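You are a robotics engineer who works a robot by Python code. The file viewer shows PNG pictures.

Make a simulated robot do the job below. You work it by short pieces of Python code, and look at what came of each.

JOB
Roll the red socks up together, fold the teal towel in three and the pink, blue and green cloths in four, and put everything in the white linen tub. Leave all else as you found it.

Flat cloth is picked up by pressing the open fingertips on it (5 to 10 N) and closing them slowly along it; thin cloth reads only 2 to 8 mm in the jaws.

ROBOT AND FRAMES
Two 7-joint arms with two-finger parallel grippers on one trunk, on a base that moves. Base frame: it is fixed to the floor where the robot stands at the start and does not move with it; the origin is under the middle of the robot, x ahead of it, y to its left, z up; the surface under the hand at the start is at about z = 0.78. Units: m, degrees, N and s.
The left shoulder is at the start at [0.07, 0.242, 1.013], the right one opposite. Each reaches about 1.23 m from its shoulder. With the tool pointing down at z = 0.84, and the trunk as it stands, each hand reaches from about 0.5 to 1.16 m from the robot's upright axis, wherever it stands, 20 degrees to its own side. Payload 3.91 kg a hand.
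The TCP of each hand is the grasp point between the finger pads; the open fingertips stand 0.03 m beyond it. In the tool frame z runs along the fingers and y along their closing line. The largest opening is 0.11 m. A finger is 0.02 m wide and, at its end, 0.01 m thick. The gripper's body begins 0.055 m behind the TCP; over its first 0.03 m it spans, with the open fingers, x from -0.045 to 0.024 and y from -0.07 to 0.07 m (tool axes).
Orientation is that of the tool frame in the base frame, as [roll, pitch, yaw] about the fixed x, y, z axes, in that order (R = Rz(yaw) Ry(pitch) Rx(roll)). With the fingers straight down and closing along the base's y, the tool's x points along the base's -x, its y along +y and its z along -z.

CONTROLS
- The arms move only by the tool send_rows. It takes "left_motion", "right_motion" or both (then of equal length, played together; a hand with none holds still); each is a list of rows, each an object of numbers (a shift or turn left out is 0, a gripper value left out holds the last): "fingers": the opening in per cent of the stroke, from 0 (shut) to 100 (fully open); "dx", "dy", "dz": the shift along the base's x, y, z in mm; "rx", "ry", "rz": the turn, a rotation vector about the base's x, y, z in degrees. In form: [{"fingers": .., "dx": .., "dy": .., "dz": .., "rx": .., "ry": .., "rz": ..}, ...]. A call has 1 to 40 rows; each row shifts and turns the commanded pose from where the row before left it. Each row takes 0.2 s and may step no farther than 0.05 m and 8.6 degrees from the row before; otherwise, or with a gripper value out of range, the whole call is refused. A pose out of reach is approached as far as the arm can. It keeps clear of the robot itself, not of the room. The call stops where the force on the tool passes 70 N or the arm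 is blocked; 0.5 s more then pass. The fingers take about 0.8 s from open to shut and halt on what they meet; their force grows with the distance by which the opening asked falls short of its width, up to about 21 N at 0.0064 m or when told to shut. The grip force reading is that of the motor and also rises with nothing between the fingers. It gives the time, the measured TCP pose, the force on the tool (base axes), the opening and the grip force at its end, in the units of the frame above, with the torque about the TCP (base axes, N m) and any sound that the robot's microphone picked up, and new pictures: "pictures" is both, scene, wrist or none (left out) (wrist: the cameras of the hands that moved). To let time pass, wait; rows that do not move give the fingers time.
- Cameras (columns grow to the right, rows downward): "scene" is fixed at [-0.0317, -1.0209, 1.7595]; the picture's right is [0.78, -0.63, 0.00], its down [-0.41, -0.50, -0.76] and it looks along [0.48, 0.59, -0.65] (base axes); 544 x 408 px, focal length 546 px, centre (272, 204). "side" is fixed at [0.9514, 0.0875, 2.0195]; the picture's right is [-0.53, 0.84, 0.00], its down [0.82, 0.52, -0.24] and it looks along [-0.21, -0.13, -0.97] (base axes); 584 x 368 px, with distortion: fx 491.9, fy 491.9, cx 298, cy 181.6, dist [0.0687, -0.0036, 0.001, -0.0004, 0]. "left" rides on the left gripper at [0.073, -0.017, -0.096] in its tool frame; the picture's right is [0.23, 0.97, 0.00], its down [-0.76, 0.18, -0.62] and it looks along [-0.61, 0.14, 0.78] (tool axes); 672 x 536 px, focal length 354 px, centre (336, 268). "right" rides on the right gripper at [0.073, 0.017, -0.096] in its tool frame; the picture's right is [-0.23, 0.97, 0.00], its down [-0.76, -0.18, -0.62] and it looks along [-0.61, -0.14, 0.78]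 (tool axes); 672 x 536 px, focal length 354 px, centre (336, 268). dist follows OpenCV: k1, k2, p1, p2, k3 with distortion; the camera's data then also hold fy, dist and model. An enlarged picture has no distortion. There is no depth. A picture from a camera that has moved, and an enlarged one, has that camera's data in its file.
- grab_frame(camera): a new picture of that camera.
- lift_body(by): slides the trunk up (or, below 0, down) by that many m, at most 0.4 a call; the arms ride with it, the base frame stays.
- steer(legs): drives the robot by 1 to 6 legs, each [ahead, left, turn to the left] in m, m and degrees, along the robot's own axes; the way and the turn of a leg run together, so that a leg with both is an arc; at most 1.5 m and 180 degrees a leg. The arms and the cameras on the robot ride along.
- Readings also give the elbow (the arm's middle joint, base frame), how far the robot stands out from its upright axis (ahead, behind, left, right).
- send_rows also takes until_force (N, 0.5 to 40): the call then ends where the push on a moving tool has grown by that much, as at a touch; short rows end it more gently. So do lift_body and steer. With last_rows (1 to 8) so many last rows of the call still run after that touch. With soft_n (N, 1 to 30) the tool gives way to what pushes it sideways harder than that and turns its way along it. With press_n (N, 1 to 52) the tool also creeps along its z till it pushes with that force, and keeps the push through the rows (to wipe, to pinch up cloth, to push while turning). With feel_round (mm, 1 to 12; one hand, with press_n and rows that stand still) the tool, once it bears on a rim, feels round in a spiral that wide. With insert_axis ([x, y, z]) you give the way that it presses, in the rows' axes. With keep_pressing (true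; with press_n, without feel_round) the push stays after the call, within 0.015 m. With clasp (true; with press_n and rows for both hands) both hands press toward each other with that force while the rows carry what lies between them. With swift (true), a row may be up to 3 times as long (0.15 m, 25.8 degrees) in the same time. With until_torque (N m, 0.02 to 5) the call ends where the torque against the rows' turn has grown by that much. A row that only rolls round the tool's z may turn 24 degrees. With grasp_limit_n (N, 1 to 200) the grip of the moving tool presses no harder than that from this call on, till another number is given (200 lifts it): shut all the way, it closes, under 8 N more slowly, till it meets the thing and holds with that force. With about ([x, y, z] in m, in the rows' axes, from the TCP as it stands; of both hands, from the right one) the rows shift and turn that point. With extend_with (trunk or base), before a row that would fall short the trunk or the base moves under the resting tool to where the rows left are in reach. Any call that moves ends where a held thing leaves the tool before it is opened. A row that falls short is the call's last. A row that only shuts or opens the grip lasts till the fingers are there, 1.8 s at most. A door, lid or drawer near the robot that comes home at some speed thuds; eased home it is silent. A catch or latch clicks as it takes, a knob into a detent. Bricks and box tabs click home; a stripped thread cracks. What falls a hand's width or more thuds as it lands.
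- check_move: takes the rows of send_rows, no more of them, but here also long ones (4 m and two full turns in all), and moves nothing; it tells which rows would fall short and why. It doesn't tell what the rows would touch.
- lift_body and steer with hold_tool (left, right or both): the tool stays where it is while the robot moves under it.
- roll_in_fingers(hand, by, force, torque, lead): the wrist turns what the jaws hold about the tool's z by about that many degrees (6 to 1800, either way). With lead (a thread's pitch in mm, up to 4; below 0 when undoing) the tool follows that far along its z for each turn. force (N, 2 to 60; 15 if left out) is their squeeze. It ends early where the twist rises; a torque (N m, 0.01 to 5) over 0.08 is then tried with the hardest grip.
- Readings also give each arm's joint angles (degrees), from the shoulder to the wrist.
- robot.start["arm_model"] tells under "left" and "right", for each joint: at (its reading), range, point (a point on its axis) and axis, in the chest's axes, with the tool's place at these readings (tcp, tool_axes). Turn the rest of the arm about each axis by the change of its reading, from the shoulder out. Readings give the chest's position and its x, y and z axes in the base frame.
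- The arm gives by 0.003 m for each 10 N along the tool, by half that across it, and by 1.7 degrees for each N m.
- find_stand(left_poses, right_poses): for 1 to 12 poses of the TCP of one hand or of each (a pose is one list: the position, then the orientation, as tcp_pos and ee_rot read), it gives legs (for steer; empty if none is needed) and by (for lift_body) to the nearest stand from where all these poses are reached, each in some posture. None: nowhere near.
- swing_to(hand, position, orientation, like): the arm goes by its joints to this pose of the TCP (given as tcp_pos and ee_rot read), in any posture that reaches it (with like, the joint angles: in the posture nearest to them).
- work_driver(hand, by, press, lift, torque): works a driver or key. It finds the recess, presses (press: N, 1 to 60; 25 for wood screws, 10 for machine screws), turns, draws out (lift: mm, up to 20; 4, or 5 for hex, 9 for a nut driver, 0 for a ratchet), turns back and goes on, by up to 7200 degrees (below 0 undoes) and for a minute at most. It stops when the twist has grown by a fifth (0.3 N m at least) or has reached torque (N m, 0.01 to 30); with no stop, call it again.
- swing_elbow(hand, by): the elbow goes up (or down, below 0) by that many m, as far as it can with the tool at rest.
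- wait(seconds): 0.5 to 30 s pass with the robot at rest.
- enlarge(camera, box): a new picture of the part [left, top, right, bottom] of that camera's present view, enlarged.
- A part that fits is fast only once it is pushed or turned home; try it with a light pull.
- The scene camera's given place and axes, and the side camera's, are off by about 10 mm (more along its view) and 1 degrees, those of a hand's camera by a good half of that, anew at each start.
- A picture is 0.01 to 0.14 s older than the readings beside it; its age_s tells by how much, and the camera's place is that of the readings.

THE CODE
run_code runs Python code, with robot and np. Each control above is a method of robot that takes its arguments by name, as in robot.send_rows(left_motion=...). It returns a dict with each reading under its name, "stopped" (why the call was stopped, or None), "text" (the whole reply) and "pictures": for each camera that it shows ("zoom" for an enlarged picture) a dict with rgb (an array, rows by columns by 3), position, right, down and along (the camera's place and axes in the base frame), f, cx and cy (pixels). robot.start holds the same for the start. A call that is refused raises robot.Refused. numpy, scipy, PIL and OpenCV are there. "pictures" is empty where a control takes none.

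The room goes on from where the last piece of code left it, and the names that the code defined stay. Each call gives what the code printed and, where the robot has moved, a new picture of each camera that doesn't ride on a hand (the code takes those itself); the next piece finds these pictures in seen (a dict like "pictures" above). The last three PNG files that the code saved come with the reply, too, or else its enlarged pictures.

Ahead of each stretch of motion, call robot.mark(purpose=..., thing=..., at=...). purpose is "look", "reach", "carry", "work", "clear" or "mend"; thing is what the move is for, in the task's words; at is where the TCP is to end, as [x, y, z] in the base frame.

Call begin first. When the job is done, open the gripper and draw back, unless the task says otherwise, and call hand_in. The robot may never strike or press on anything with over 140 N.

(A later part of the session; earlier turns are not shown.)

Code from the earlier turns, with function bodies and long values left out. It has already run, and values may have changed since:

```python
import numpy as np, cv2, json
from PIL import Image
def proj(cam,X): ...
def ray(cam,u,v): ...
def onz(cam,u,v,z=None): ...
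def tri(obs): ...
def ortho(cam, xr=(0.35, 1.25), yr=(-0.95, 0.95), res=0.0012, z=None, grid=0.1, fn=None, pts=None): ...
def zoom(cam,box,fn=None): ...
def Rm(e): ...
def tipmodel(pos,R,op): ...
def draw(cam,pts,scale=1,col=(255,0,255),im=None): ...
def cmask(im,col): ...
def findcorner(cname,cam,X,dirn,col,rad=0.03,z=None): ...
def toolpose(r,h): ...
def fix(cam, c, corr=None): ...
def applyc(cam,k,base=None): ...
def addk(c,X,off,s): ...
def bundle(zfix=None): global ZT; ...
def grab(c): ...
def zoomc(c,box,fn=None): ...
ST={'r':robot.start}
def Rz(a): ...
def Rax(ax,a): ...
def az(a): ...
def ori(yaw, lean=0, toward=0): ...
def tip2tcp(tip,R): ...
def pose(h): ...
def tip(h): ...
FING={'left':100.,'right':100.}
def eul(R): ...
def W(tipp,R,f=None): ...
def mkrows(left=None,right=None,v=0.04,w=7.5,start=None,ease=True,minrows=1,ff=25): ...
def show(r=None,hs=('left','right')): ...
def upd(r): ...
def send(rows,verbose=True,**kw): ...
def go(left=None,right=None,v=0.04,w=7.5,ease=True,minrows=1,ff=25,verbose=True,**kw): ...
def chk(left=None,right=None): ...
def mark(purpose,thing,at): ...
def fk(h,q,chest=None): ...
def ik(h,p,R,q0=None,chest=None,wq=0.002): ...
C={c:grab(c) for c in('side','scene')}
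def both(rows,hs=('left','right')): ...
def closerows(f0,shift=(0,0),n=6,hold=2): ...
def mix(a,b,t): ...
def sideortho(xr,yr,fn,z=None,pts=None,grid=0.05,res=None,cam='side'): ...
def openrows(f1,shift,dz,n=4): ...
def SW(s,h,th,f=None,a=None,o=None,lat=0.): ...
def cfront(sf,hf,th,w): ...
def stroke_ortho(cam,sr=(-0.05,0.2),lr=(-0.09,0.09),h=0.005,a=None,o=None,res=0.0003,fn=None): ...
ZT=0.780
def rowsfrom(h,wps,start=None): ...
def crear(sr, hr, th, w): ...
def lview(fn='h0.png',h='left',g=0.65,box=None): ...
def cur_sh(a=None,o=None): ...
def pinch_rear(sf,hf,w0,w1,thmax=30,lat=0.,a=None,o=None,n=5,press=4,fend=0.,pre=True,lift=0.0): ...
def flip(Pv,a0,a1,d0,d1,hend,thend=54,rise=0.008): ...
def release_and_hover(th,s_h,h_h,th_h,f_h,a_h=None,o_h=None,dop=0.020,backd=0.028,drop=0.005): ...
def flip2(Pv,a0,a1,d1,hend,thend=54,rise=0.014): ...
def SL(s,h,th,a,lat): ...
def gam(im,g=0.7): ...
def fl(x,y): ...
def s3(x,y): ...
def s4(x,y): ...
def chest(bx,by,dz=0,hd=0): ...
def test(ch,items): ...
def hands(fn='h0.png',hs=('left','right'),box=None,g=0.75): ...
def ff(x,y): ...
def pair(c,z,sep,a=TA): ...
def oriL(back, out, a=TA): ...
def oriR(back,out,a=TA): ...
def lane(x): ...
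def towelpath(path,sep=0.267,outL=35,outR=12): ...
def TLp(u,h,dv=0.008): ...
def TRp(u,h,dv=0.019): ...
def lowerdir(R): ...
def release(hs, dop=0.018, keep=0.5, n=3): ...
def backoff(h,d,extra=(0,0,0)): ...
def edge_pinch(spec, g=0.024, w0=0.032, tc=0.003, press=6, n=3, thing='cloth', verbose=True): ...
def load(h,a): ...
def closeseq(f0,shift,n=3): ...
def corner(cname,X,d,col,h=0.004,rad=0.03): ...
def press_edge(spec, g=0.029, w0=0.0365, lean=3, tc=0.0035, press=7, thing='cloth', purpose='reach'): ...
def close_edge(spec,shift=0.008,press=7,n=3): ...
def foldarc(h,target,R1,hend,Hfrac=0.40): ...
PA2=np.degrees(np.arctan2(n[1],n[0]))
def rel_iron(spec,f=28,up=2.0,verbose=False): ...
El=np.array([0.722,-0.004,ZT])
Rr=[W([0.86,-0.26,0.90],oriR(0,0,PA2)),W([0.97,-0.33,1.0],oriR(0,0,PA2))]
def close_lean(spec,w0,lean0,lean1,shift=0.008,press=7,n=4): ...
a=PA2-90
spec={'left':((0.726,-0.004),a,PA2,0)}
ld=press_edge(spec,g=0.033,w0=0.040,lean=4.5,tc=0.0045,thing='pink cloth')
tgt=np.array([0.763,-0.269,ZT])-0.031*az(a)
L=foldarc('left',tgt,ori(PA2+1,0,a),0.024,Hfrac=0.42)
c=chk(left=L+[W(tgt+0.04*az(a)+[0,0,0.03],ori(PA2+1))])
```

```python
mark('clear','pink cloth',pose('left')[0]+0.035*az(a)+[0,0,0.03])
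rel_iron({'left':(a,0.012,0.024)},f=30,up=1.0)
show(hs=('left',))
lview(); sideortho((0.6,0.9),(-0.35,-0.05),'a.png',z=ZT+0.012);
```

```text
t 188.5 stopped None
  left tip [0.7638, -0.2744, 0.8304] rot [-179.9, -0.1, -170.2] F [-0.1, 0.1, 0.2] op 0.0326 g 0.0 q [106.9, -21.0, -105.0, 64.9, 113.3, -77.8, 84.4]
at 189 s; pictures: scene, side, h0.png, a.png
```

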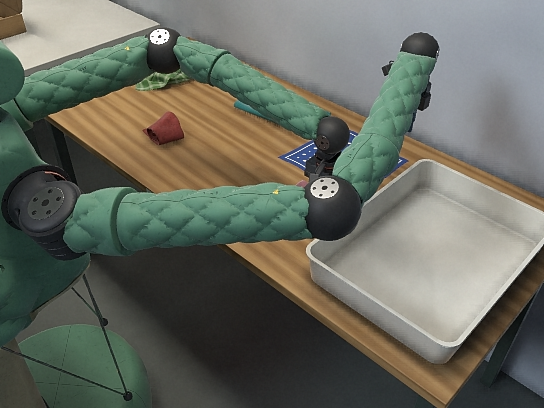

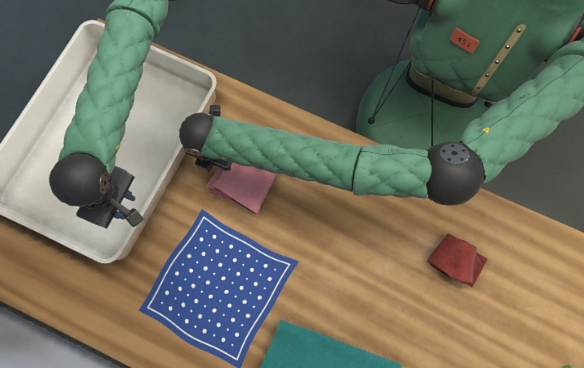

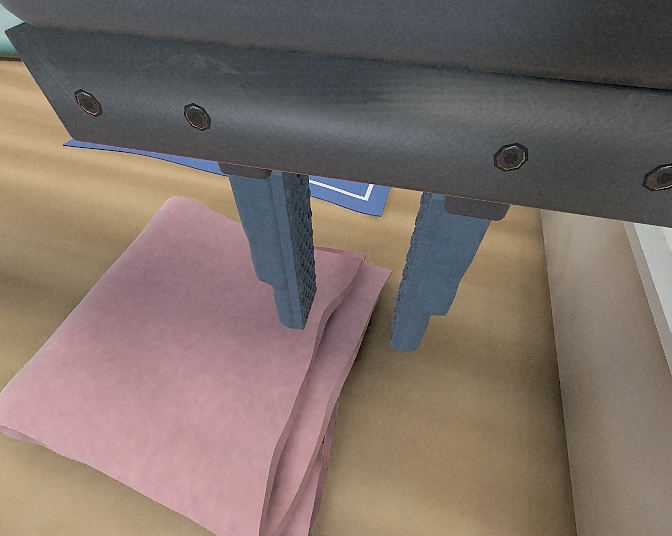

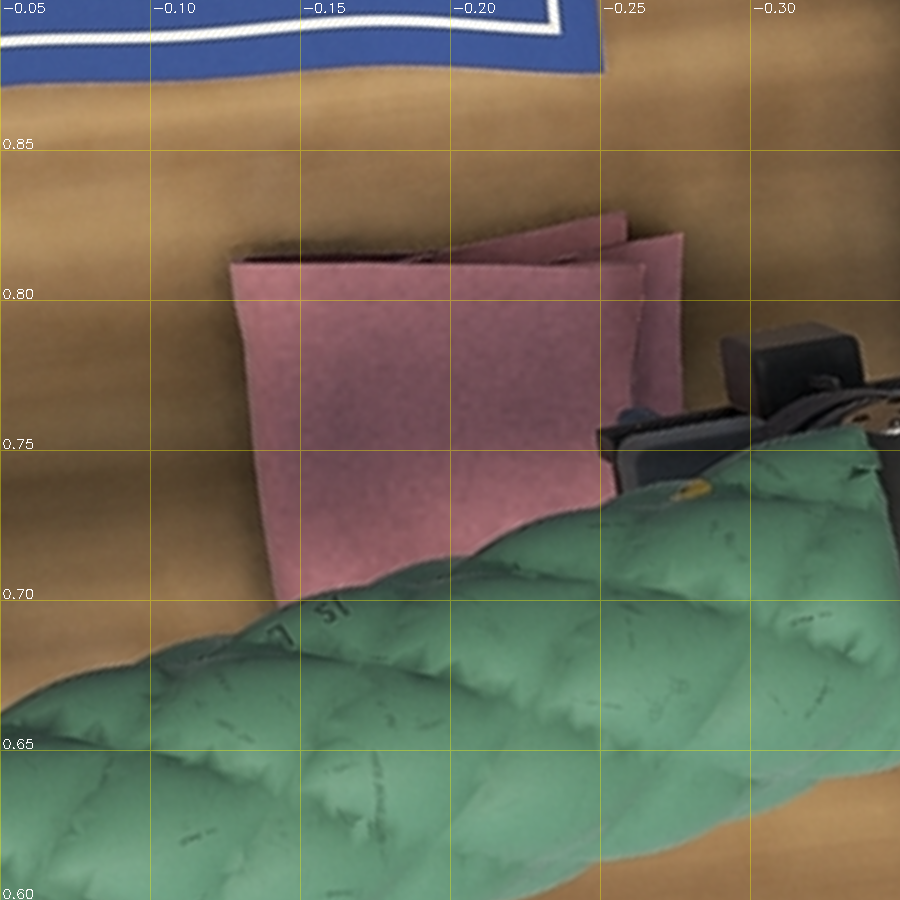

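```python
def leg_to(x,y,hd):
    bx,by,bh=ST['r']['robot x, y, heading']; d=Rz(-(bh+hd)/2)@np.array([x-bx,y-by,0]); return [round(float(d[0]),4),round(float(d[1]),4),round(hd-bh,2)]
items=[('bFL','left',[1.13,0.02,0.785],ori(-87)),('bFR','right',[1.145,-0.22,0.785],ori(-87)),
('2a L','left',[0.99,0.02,0.785],Rax([0,1,0],20)@ori(3)),('2a R','right',[0.885,0.015,0.785],Rax([0,1,0],-20)@ori(3)),
('2b L','left',[1.0,-0.26,0.785],Rax([0,1,0],20)@ori(3)),('2b R','right',[0.895,-0.26,0.785],Rax([0,1,0],-20)@ori(3)),
('G1','left',[0.72,0.68,0.79],ori(0)),('gNL','left',[0.53,0.25,0.785],ori(-84)),('gNR','right',[0.56,-0.07,0.785],ori(-84))]
for st in [(0.11,-0.10,0,4),(0.11,-0.14,0,3)]:
    print(st); test(chest(*st),items)
mark('reach','blue cloth',pose('left')[0])
r=upd(robot.steer(legs=[leg_to(0.11,-0.13,3)],hold_tool='both')); show(r); print(r['robot x, y, heading'],r['stopped'])
```

```text
(0.11, -0.1, 0, 4)
   bFL        left  0.00 [97, 11, -109, 50, 107, -82, -55]
   bFR        right 0.00 [94, 23, -100, 55, -82, 85, -57]
   2a L       left  0.00 [101, 17, -114, 66, 122, -91, 42]
   2a R       right 0.00 [96, 22, -99, 103, -107, 81, -96]
   2b L       left  0.00 [96, -9, -110, 41, 123, -96, 47]
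   2b R       right 0.00 [95, 50, -99, 114, -108, 77, -112]
   G1         left  0.00 [127, 82, -132, 93, 94, -85, 5]
   gNL        left  2.72 [106, 76, -109, 141, 95, -86, -24]
   gNR        right 0.00 [95, 31, -96, 137, -89, 85, 14]
(0.11, -0.14, 0, 3)
   bFL        left  0.00 [98, 16, -109, 52, 106, -81, -56]
   bFR        right 0.00 [94, 18, -100, 53, -82, 85, -56]
   2a L       left  0.00 [102, 21, -115, 68, 121, -91, 41]
   2a R       right 0.00 [96, 17, -99, 99, -106, 80, -95]
   2b L       left  0.00 [97, -3, -110, 48, 124, -94, 48]
   2b R       right 0.00 [95, 45, -99, 113, -108, 77, -110]
   G1         left  0.00 [128, 84, -132, 89, 94, -86, 0]
   gNL        left  2.06 [119, 83, -121, 141, 94, -86, -30]
   gNR        right 0.00 [95, 25, -96, 134, -89, 84, 15]
t 194.4 stopped None
  left tip [0.7649, -0.272, 0.8297] rot [179.9, -0.1, -169.5] F [0.3, 0.0, 0.1] op 0.0326 g 0.1 q [112.5, 9.3, -109.2, 103.4, 108.8, -70.9, 94.2]
  right tip [0.9713, -0.3262, 0.9996] rot [-179.5, 0.0, 99.8] F [0.5, 0.0, -0.4] op 0.0307 g 0.0 q [109.2, 42.3, -95.0, 88.9, -76.2, 98.3, -49.4]
[0.108, -0.1358, 3.4] None
at 194 s; pictures: scene, side
```

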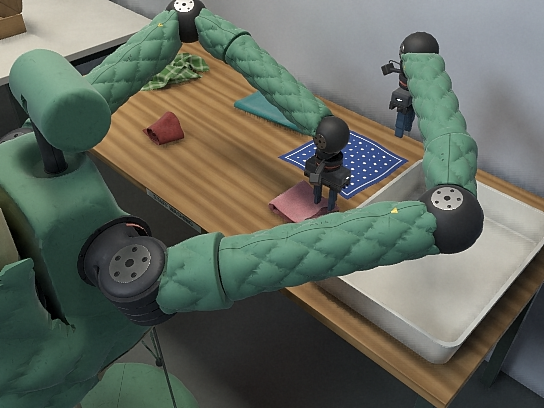

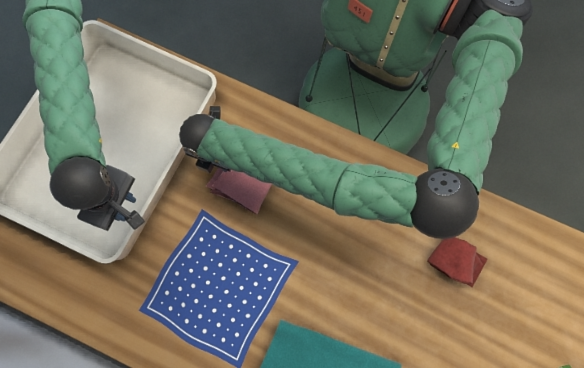

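```python
BA=3.5; bu,bv=az(BA),az(BA+90)
BK={n:corner('side',X,d,'blue',h=0.001) for n,X,d in (('NL',(0.856,0.0245),(-1,1)),('NR',(0.877,-0.254),(-1,-1)),('FL',(1.138,0.04),(1,1)),('FR',(1.157,-0.238),(1,-1)))}
print(BK)
gl=np.array([1.138,0.040,ZT])-0.022*bv-0.015*bu; gr=np.array([1.157,-0.238,ZT])+0.022*bv-0.015*bu
L=[W([0.80,-0.23,0.87],ori(-5)),W([1.02,-0.03,0.88],ori(-65),24),W(gl+[0,0,0.03],oriL(0,0,BA),22)]
Rr=[W([1.0,-0.32,0.99],oriR(0,0,8)),W([1.11,-0.24,0.90],oriR(0,0,BA),24),W(gr+[0,0,0.03],oriR(0,0,BA),22)]
c=chk(left=L,right=Rr)
if 'every row' in c['text']:
    mark('reach','blue cloth',L[-1][0])
    r=go(left=L,right=Rr,v=0.04,w=8)
    hands()
    a_=ortho(C['left'],xr=(1.08,1.18),yr=(-0.03,0.07),res=0.00016,z=ZT+0.001,grid=0.01); b_=ortho(C['right'],xr=(1.10,1.20),yr=(-0.26,-0.16),res=0.00016,z=ZT+0.001,grid=0.01)
    Image.fromarray(np.hstack([a_[:620],b_[:620]])).save('a.png')
    sideortho((0.6,0.9),(-0.35,-0.05),'b.png',z=ZT+0.012);
```

```text
{'NL': array([0.8556, 0.0244, 0.781 ]), 'NR': array([ 0.8763, -0.2535,  0.781 ]), 'FL': array([1.1364, 0.0406, 0.781 ]), 'FR': array([ 1.1568, -0.2376,  0.781 ])}
check 13 every row is in reach
rows 15 wall 3s
t 198.6 stopped None
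  left tip [1.1243, 0.0176, 0.8099] rot [-179.9, -0.2, 93.6] F [0.0, 0.2, -0.1] op 0.0237 g 0.1 q [98.5, 17.0, -104.3, 56.9, 102.8, -84.3, -51.5]
  right tip [1.1402, -0.2164, 0.8101] rot [179.8, 0.1, 93.3] F [0.3, 0.0, -0.2] op 0.0244 g 0.1 q [95.9, 22.1, -98.4, 58.8, -82.8, 87.0, -53.6]
   ["left joints allow a turn about the tool's z of: [110.0, -230.0]", "right joints allow a turn about the tool's z of: [230.0, -110.0]"]
at 199 s; pictures: scene, side, h0.png, a.png, b.png
```

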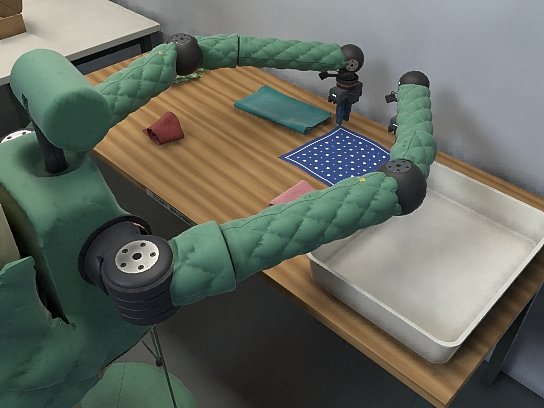

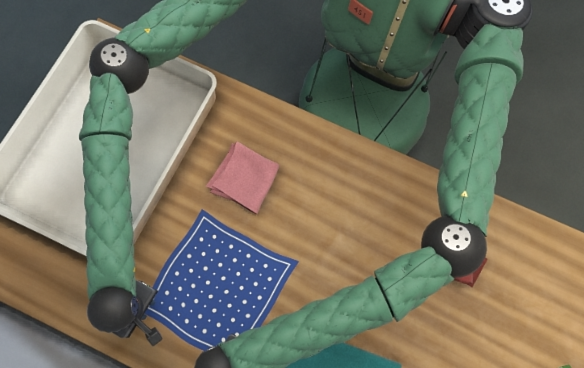

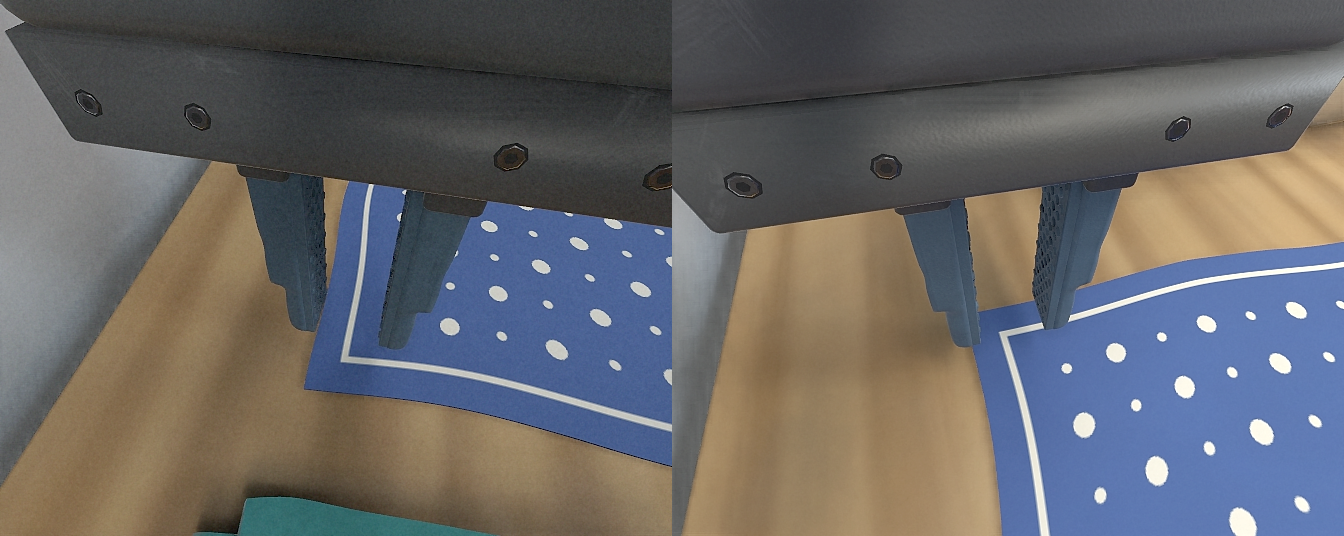

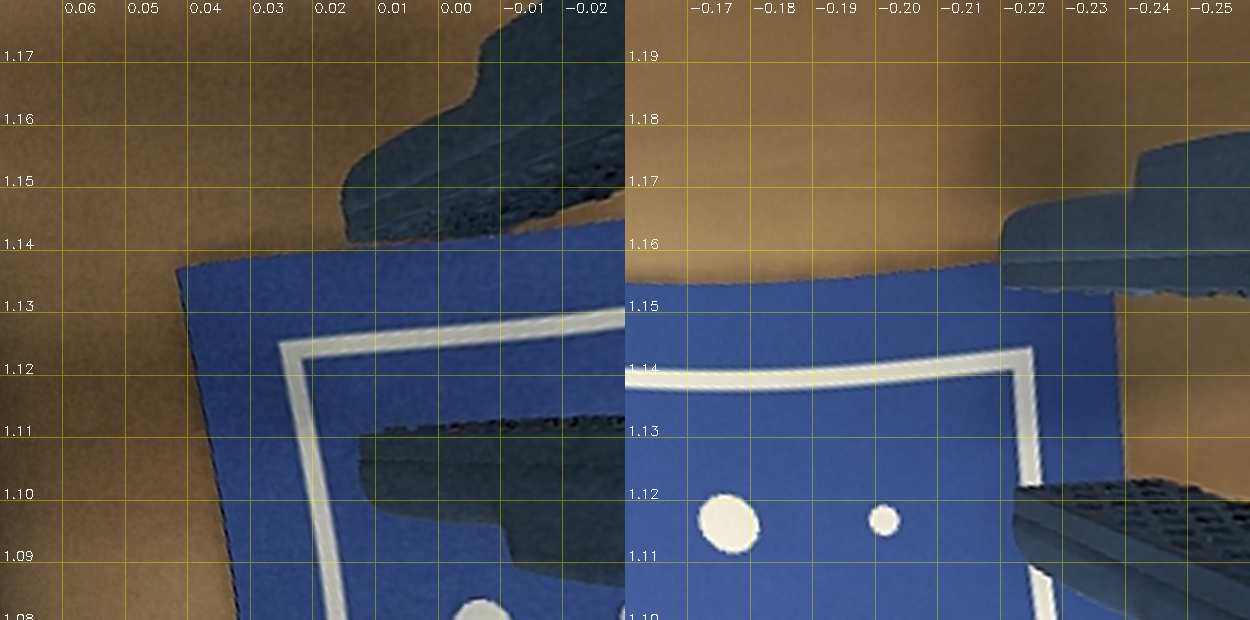

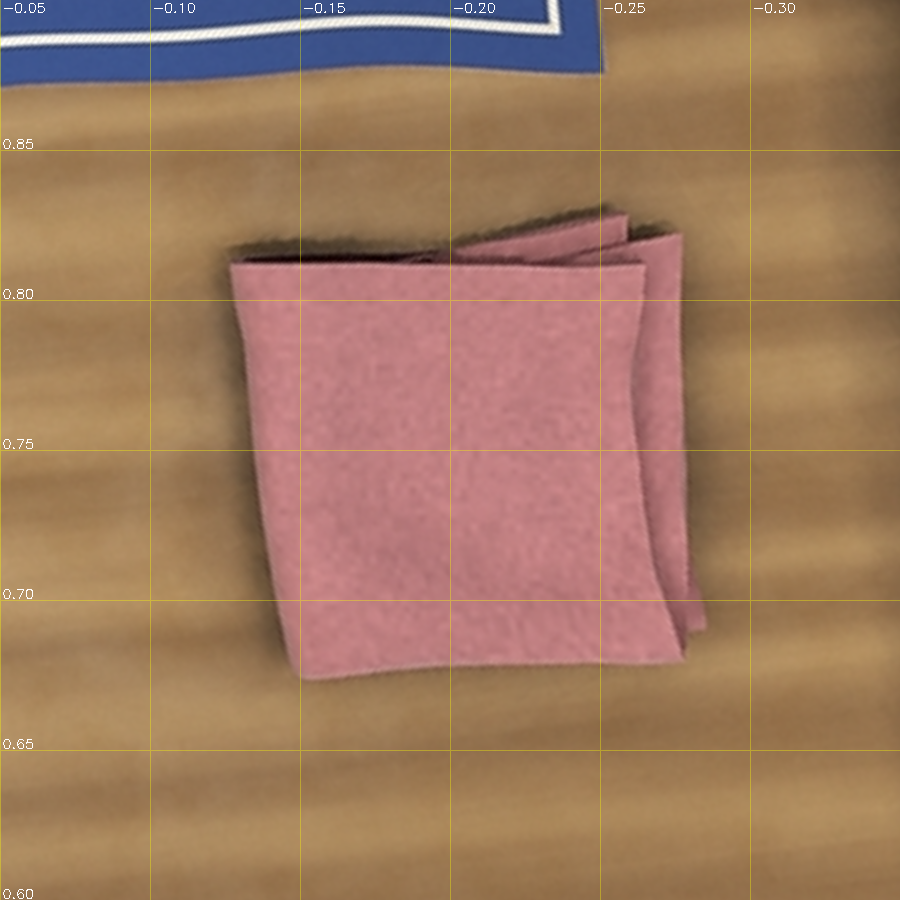

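```python
a=BA+180
spec={'left':((1.1395,0.018),a,BA-90,0),'right':((1.158,-0.217),a,BA-90,0)}
ld=press_edge(spec,g=0.029,w0=0.024,lean=0,tc=0.001,thing='blue cloth')
r=send({h+'_motion':[dict(fingers=18.5,dx=-1.5),dict(fingers=15,dx=-1.5),dict(fingers=0.,dx=-1.5),dict(fingers=0.,dx=-1.5),dict(fingers=0.),dict(fingers=0.)] for h in spec},press_n=7)
hands(box=[170,70,500,330])
```

```text
loads {'left': 0.0116, 'right': 0.0039} {'left': (np.float64(0.7819), [-0.6, 0.3, 7.2]), 'right': (np.float64(0.7815), [-1.7, -0.1, 8.2])}
rows 6 wall 4s
t 202.5 stopped None
  left tip [1.1169, 0.0172, 0.782] rot [179.9, 0.4, 93.6] F [1.3, -0.9, 5.6] op 0.0 g 13.5 q [96.7, 18.0, -103.7, 58.9, 101.3, -82.5, -50.4]
  right tip [1.1357, -0.2186, 0.7816] rot [179.8, -0.1, 93.7] F [1.8, 1.4, 7.2] op 0.0081 g 18.2 q [94.2, 22.7, -98.6, 59.8, -83.5, 85.3, -53.7]
   ["left joints allow a turn about the tool's z of: [120.0, -230.0]", "right joints allow a turn about the tool's z of: [230.0, -110.0]"]
at 203 s; pictures: scene, side, h0.png
```

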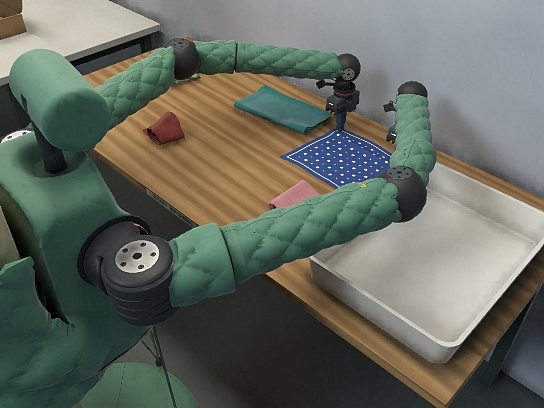

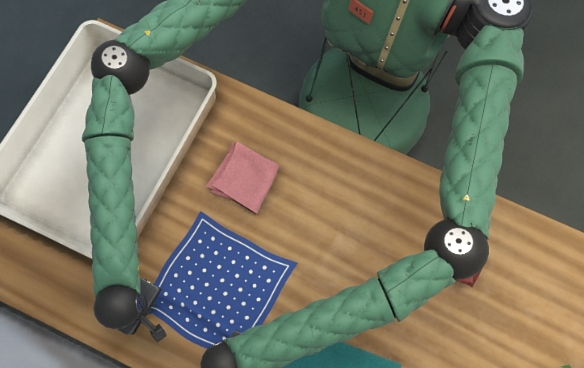

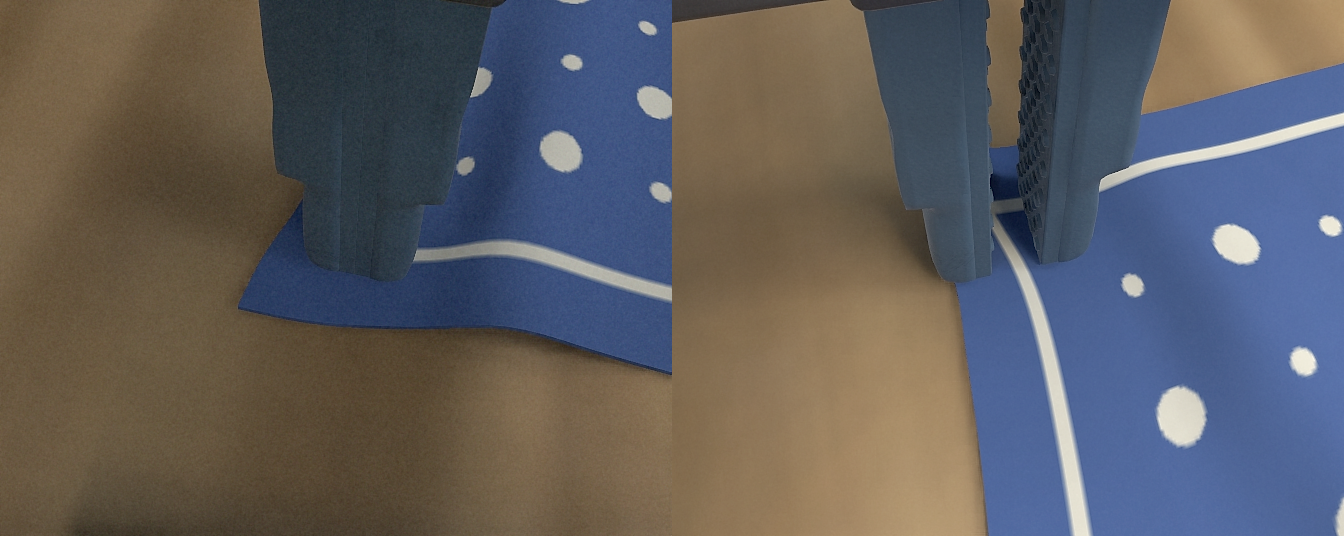

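```python
pl,pr=tip('left'),tip('right')
mark('mend','blue cloth',pl-0.014*bu+[0,0,0.042])
r=go(left=[W(pl+[0,0,0.010],oriL(0,0,BA)),W(pl-0.013*bu+[0,0,0.012],oriL(0,0,BA),40)],right=[W(pr+[0,0,0.010],oriR(0,0,BA)),W(pr-0.015*bu+[0,0,0.012],oriR(0,0,BA),40)],v=0.01)
hands()
a_=ortho(C['left'],xr=(1.06,1.16),yr=(-0.03,0.07),res=0.00016,z=ZT+0.001,grid=0.01); b_=ortho(C['right'],xr=(1.08,1.18),yr=(-0.26,-0.16),res=0.00016,z=ZT+0.001,grid=0.01)
Image.fromarray(np.hstack([a_[:620],b_[:620]])).save('a.png')
```

```text
rows 5 wall 3s
t 204.0 stopped None
  left tip [1.1035, 0.0162, 0.7909] rot [-179.9, -0.3, 93.1] F [0.2, 0.5, 0.2] op 0.044 g 0.0 q [97.5, 19.3, -103.4, 62.1, 100.8, -83.5, -48.9]
  right tip [1.1199, -0.2197, 0.7905] rot [-179.7, 0.1, 93.7] F [0.1, -0.2, -0.3] op 0.044 g 0.0 q [95.0, 24.2, -98.5, 63.4, -83.4, 86.1, -51.6]
   ["left joints allow a turn about the tool's z of: [120.0, -230.0]", "right joints allow a turn about the tool's z of: [220.0, -110.0]"]
at 204 s; pictures: scene, side, h0.png, a.png
```

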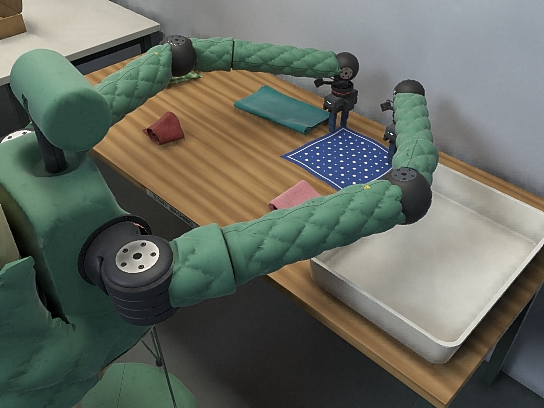

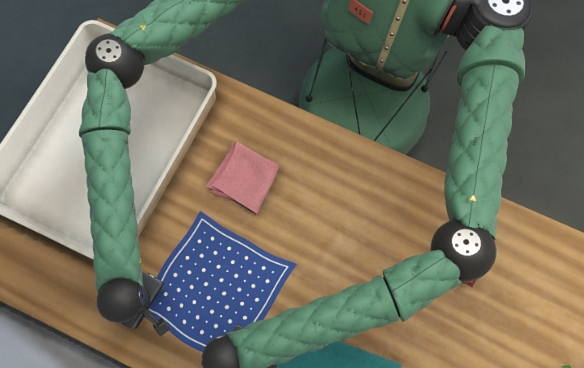

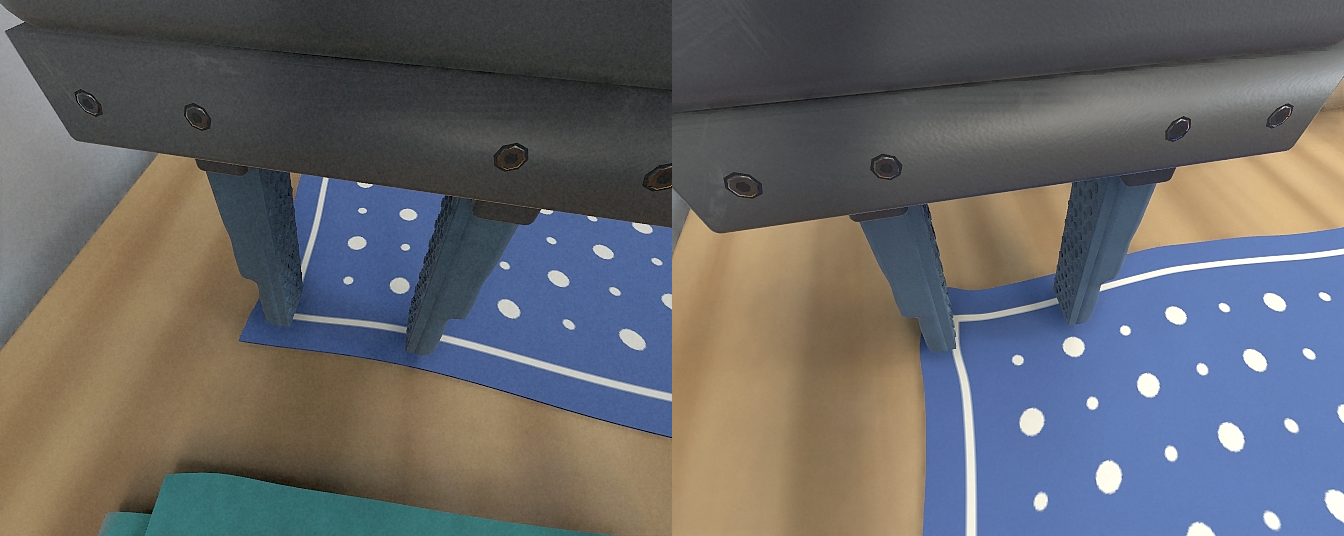

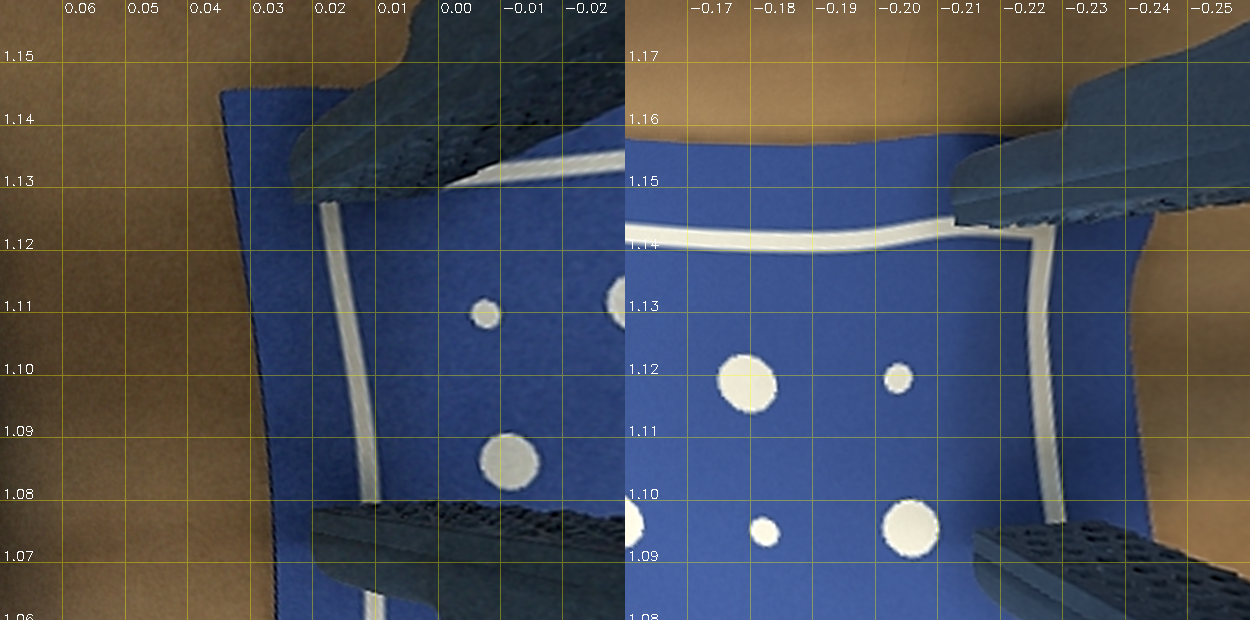

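```python
spec={'left':((1.146,0.009),a,BA-90,0),'right':((1.159,-0.221),a,BA-90,0)}
def level(spec,ld,w0,press=9,want=0.0):
    for it in range(2):
        if all(abs(ld[h]-want)<0.35*(w0/2+0.005) for h in spec): break
        rows={}
        for h in spec:
            d=np.clip((ld[h]-want)/(w0/2+0.005),-1,1)*0.6; rv=-d*np.cross([0,0,1],az(spec[h][1]))
            rows[h+'_motion']=[dict(rx=float(rv[0]),ry=float(rv[1])),dict(dz=0),dict(dz=0)]
        send(rows,press_n=press,verbose=False); ld={h:load(h,spec[h][1]) for h in spec}; print('levelled',ld)
    return ld
ld=press_edge(spec,g=0.051,w0=0.044,lean=0.3,tc=0.001,press=9,thing='blue cloth',purpose='mend')
ld=level(spec,ld,0.044)
def slowclose(spec,shift,n=6,press=9):
    return send({h+'_motion':closeseq(FING[h],shift*az(spec[h][1]),n) for h in spec},press_n=press)
r=slowclose(spec,0.008)
hands(box=[170,70,500,330])
```

```text
loads {'left': -0.004, 'right': -0.0034} {'left': (np.float64(0.7818), [-2.7, -0.1, 10.0]), 'right': (np.float64(0.7815), [0.2, 0.1, 9.6])}
rows 10 wall 5s
t 208.1 stopped None
  left tip [1.1103, 0.0066, 0.7819] rot [-179.9, -0.1, 93.6] F [2.3, -0.4, 8.9] op 0.0063 g 3.9 q [96.2, 17.8, -102.7, 59.8, 100.2, -83.4, -49.1]
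  right tip [1.1229, -0.2229, 0.7815] rot [-179.8, -0.1, 93.2] F [2.4, 0.7, 9.0] op 0.0067 g 3.9 q [94.3, 24.1, -98.4, 62.6, -83.6, 85.5, -51.8]
   ["left joints allow a turn about the tool's z of: [120.0, -220.0]", "right joints allow a turn about the tool's z of: [220.0, -110.0]"]
at 208 s; pictures: scene, side, h0.png
```

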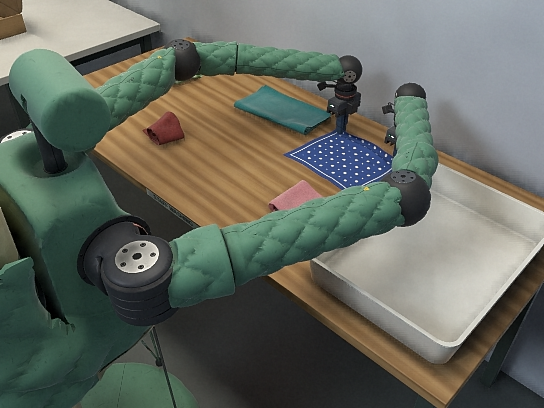

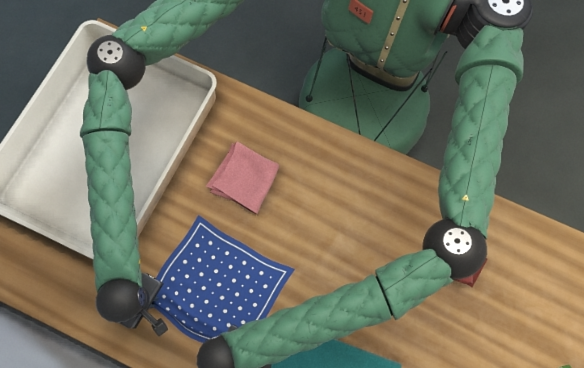

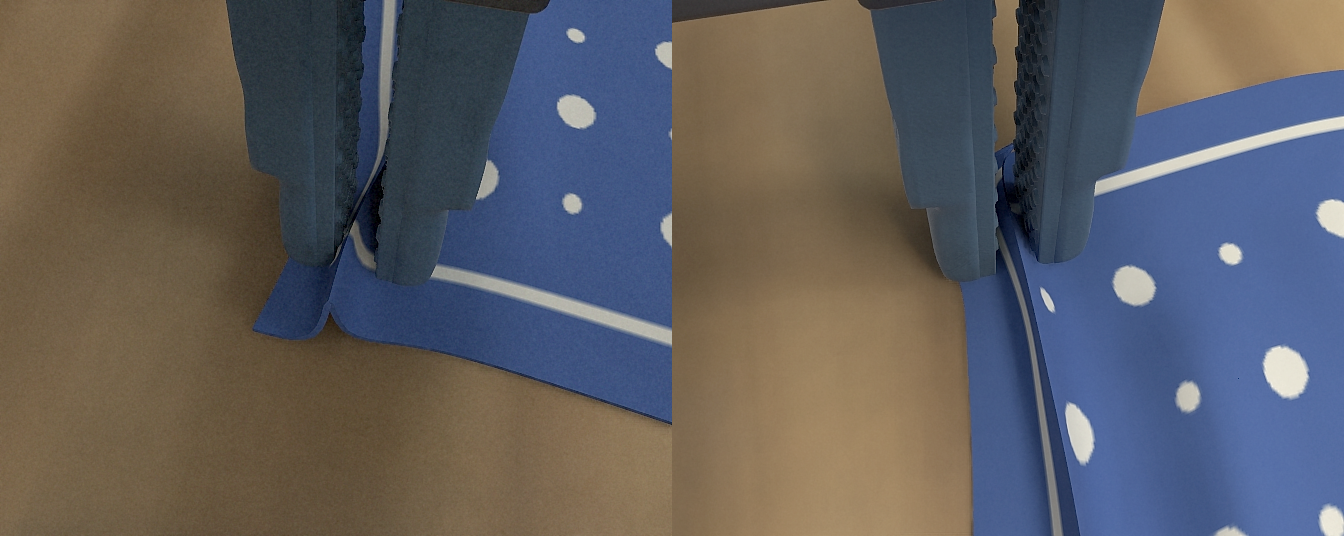

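```python
r=send(both([dict(fingers=0.,dz=1.2),dict(fingers=0.),dict(fingers=0.)]))
hands(box=[170,70,500,330])
```

```text
rows 3 wall 2s
t 208.8 stopped None
  left tip [1.1101, 0.0066, 0.7819] rot [-179.8, -0.1, 93.6] F [1.9, -0.1, 6.7] op 0.0063 g 2.9 q [96.3, 17.9, -102.7, 59.9, 100.2, -83.4, -49.0]
  right tip [1.1227, -0.223, 0.7816] rot [-179.7, -0.1, 93.2] F [1.5, 0.5, 7.2] op 0.0067 g 3.6 q [94.3, 24.1, -98.4, 62.6, -83.6, 85.6, -51.8]
   ["left joints allow a turn about the tool's z of: [120.0, -220.0]", "right joints allow a turn about the tool's z of: [220.0, -110.0]"]
at 209 s; pictures: scene, side, h0.png
```

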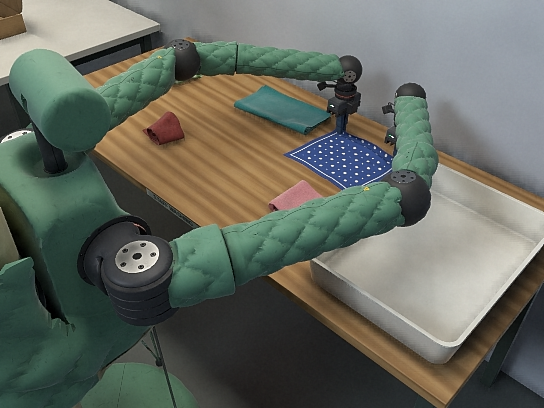

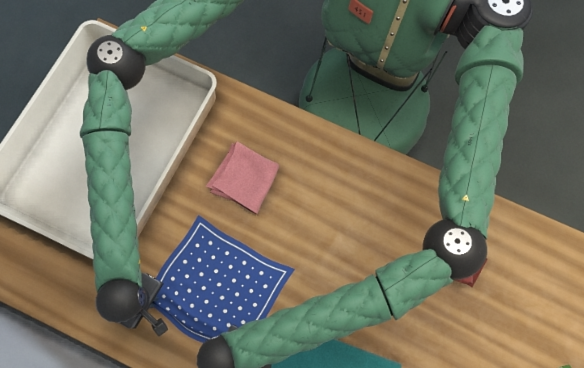

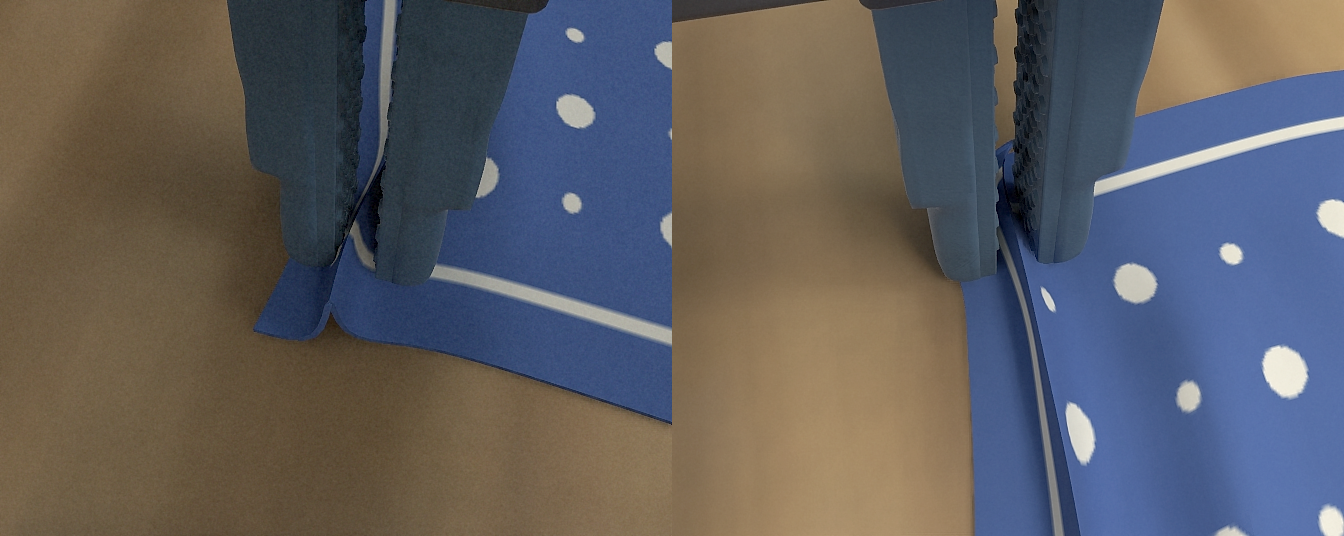

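```python
r=send(both([dict(fingers=12.)]),verbose=False); print(r['left_opening'],r['right_opening'])
r=send(both([dict(fingers=0.),dict(fingers=0.)]))
hands(box=[170,70,500,330])
```

```text
0.0133 0.0133
rows 2 wall 3s
t 215.8 stopped None
  left tip [1.1098, 0.0065, 0.7822] rot [-179.7, -0.2, 93.6] F [0.1, 0.7, 1.8] op 0.0022 g 20.5 q [96.3, 17.9, -102.5, 60.0, 100.2, -83.7, -48.9]
  right tip [1.1225, -0.2231, 0.7818] rot [-179.5, -0.2, 93.2] F [0.3, 0.5, 2.1] op 0.0026 g 20.8 q [94.3, 24.2, -98.3, 62.7, -83.5, 85.8, -51.8]
   ["left joints allow a turn about the tool's z of: [120.0, -220.0]", "right joints allow a turn about the tool's z of: [220.0, -110.0]"]
at 216 s; pictures: scene, side, h0.png
```

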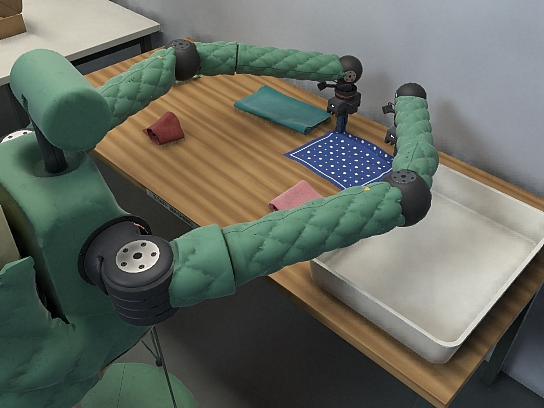

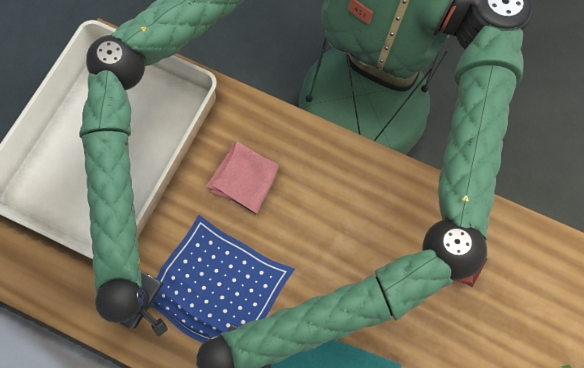

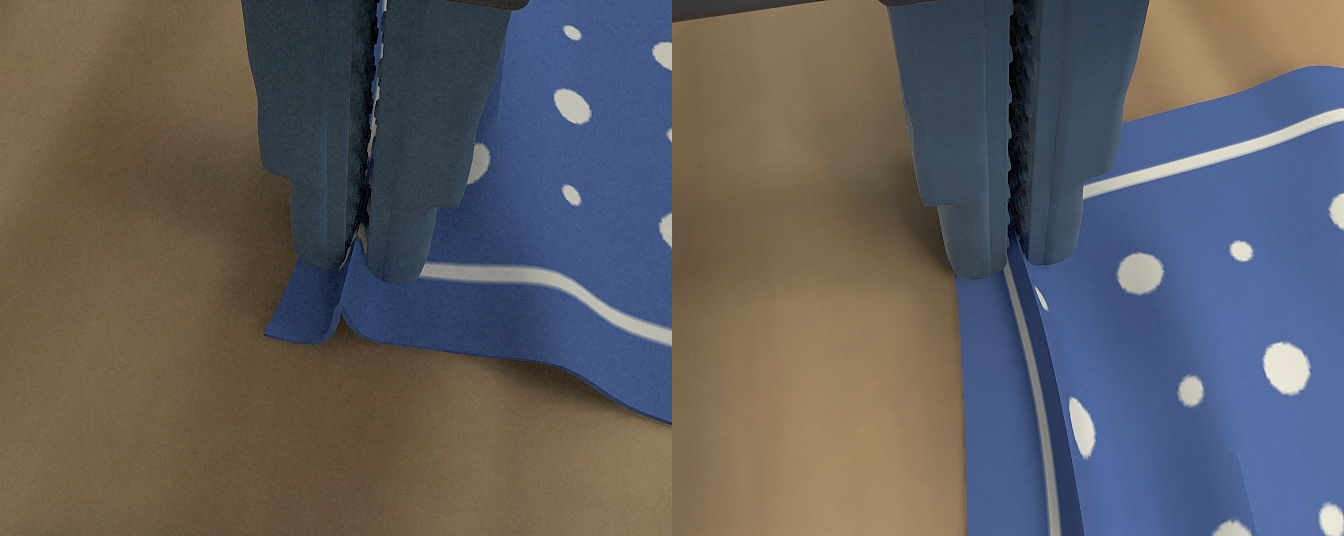

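```python
pl,pr=tip('left'),tip('right'); SEP=np.linalg.norm((pl-pr)[:2]); mid=(pl+pr)/2; print(SEP,mid)
BL=np.array([mid[0],mid[1],0.])
def bpath(path,sep=None,a_=BA,c=None):
    L=[];Rr=[]; c=BL if c is None else c
    for du,zz,b in path:
        l,r_=pair(c+du*az(a_),zz,SEP+0.002 if sep is None else sep,a_); L.append(W(l,oriL(b,0,a_))); Rr.append(W(r_,oriR(b,0,a_)))
    return L,Rr
L,Rr=bpath([(-0.01,0.83,2),(-0.03,0.94,6),(-0.02,1.035,10)])
c=chk(left=L,right=Rr)
if 'every row' in c['text']:
    mark('work','blue cloth',L[-1][0])
    r=go(left=L,right=Rr,v=0.025,w=7)
    hands(); z=zoomc('scene',[270,40,430,190],'z.png'); zs=zoomc('side',[110,230,310,368],'a.png')
```

```text
0.22995546107336692 [ 1.11618471 -0.10830771  0.78200096]
check 6 every row is in reach
rows 12 wall 9s
t 218.8 stopped None
  left tip [1.0892, 0.006, 1.0318] rot [170.1, 0.4, 93.4] F [-0.2, -1.6, 0.2] op 0.0022 g 21.4 q [110.2, 21.2, -97.7, 66.5, 100.2, -89.5, -45.3]
  right tip [1.1029, -0.2259, 1.0316] rot [170.0, 0.2, 93.3] F [0.3, 1.7, -0.5] op 0.0026 g 21.0 q [108.4, 27.2, -94.2, 68.9, -83.5, 92.0, -48.4]
   ["left joints allow a turn about the tool's z of: [120.0, -220.0]", "right joints allow a turn about the tool's z of: [220.0, -120.0]"]
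at 222 s; pictures: scene, side, h0.png, z.png, a.png
```

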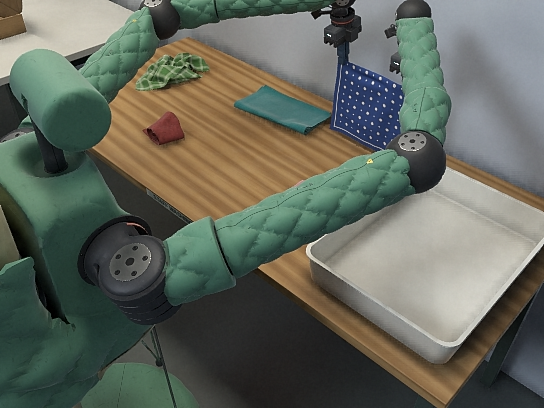

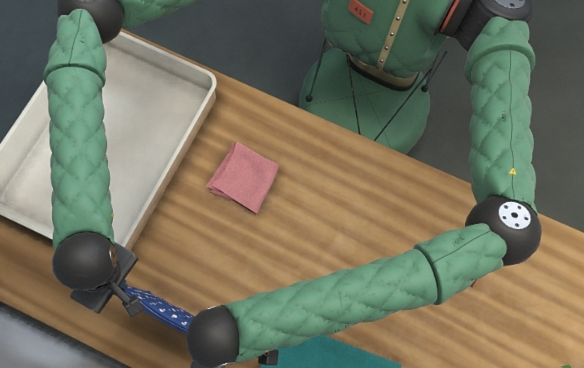

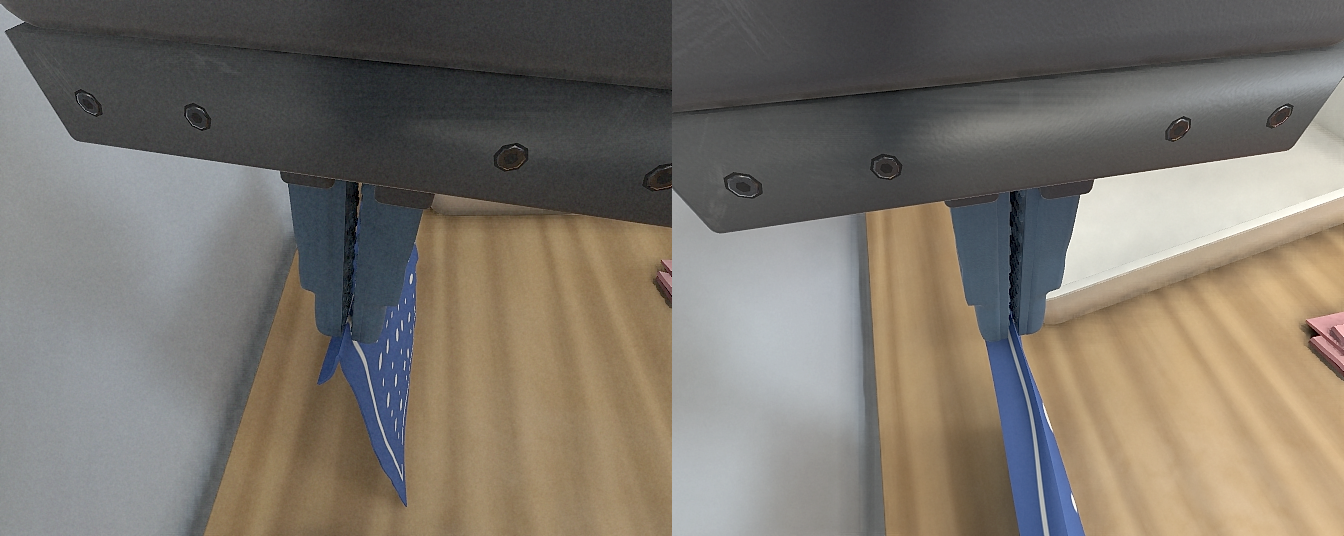

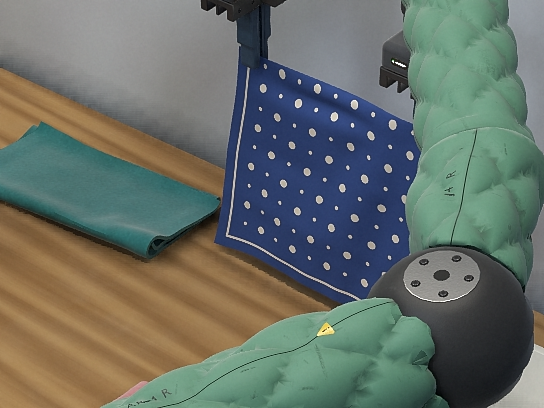

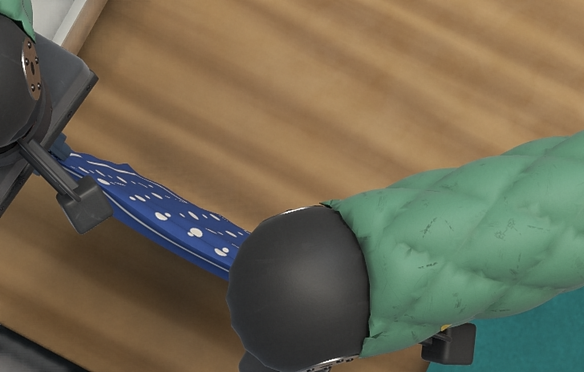

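```python
X,e=tri([(z,215,243),(C['left'],*ff(406,506))]); print(X,e)
zc=tip('left')[2]-(X[2]-ZT)+0.002; print('contact at',zc)
L,Rr=bpath([(-0.035,zc+0.004,10),(-0.065,zc-0.012,10),(-0.11,zc-0.045,8),(-0.185,zc-0.12,4)],sep=SEP+0.001)
mark('work','blue cloth',L[-1][0])
r=go(left=L,right=Rr,v=0.022,w=7)
hands(); z=zoomc('scene',[270,70,430,190],'z.png'); sideortho((0.85,1.2),(-0.3,0.08),'a.png',z=ZT+0.001);
```

```text
[1.06924304 0.03129343 0.7944405 ] [array([-4.4,  0.4]), array([3.9, 6.5])]
contact at 1.0194069449273437
rows 12 wall 9s
t 224.3 stopped None
  left tip [0.9237, -0.0048, 0.8994] rot [175.8, 0.0, 93.6] F [-0.2, -0.2, -0.1] op 0.0022 g 21.2 q [107.2, 32.5, -101.0, 96.7, 99.9, -84.7, -27.1]
  right tip [0.9385, -0.2349, 0.8996] rot [176.0, 0.0, 93.8] F [0.3, 0.7, -0.5] op 0.0026 g 20.5 q [103.6, 39.7, -96.1, 98.5, -83.2, 88.7, -32.0]
   ["left joints allow a turn about the tool's z of: [140.0, -200.0]", "right joints allow a turn about the tool's z of: [200.0, -140.0]"]
at 225 s; pictures: scene, side, h0.png, z.png, a.png
```

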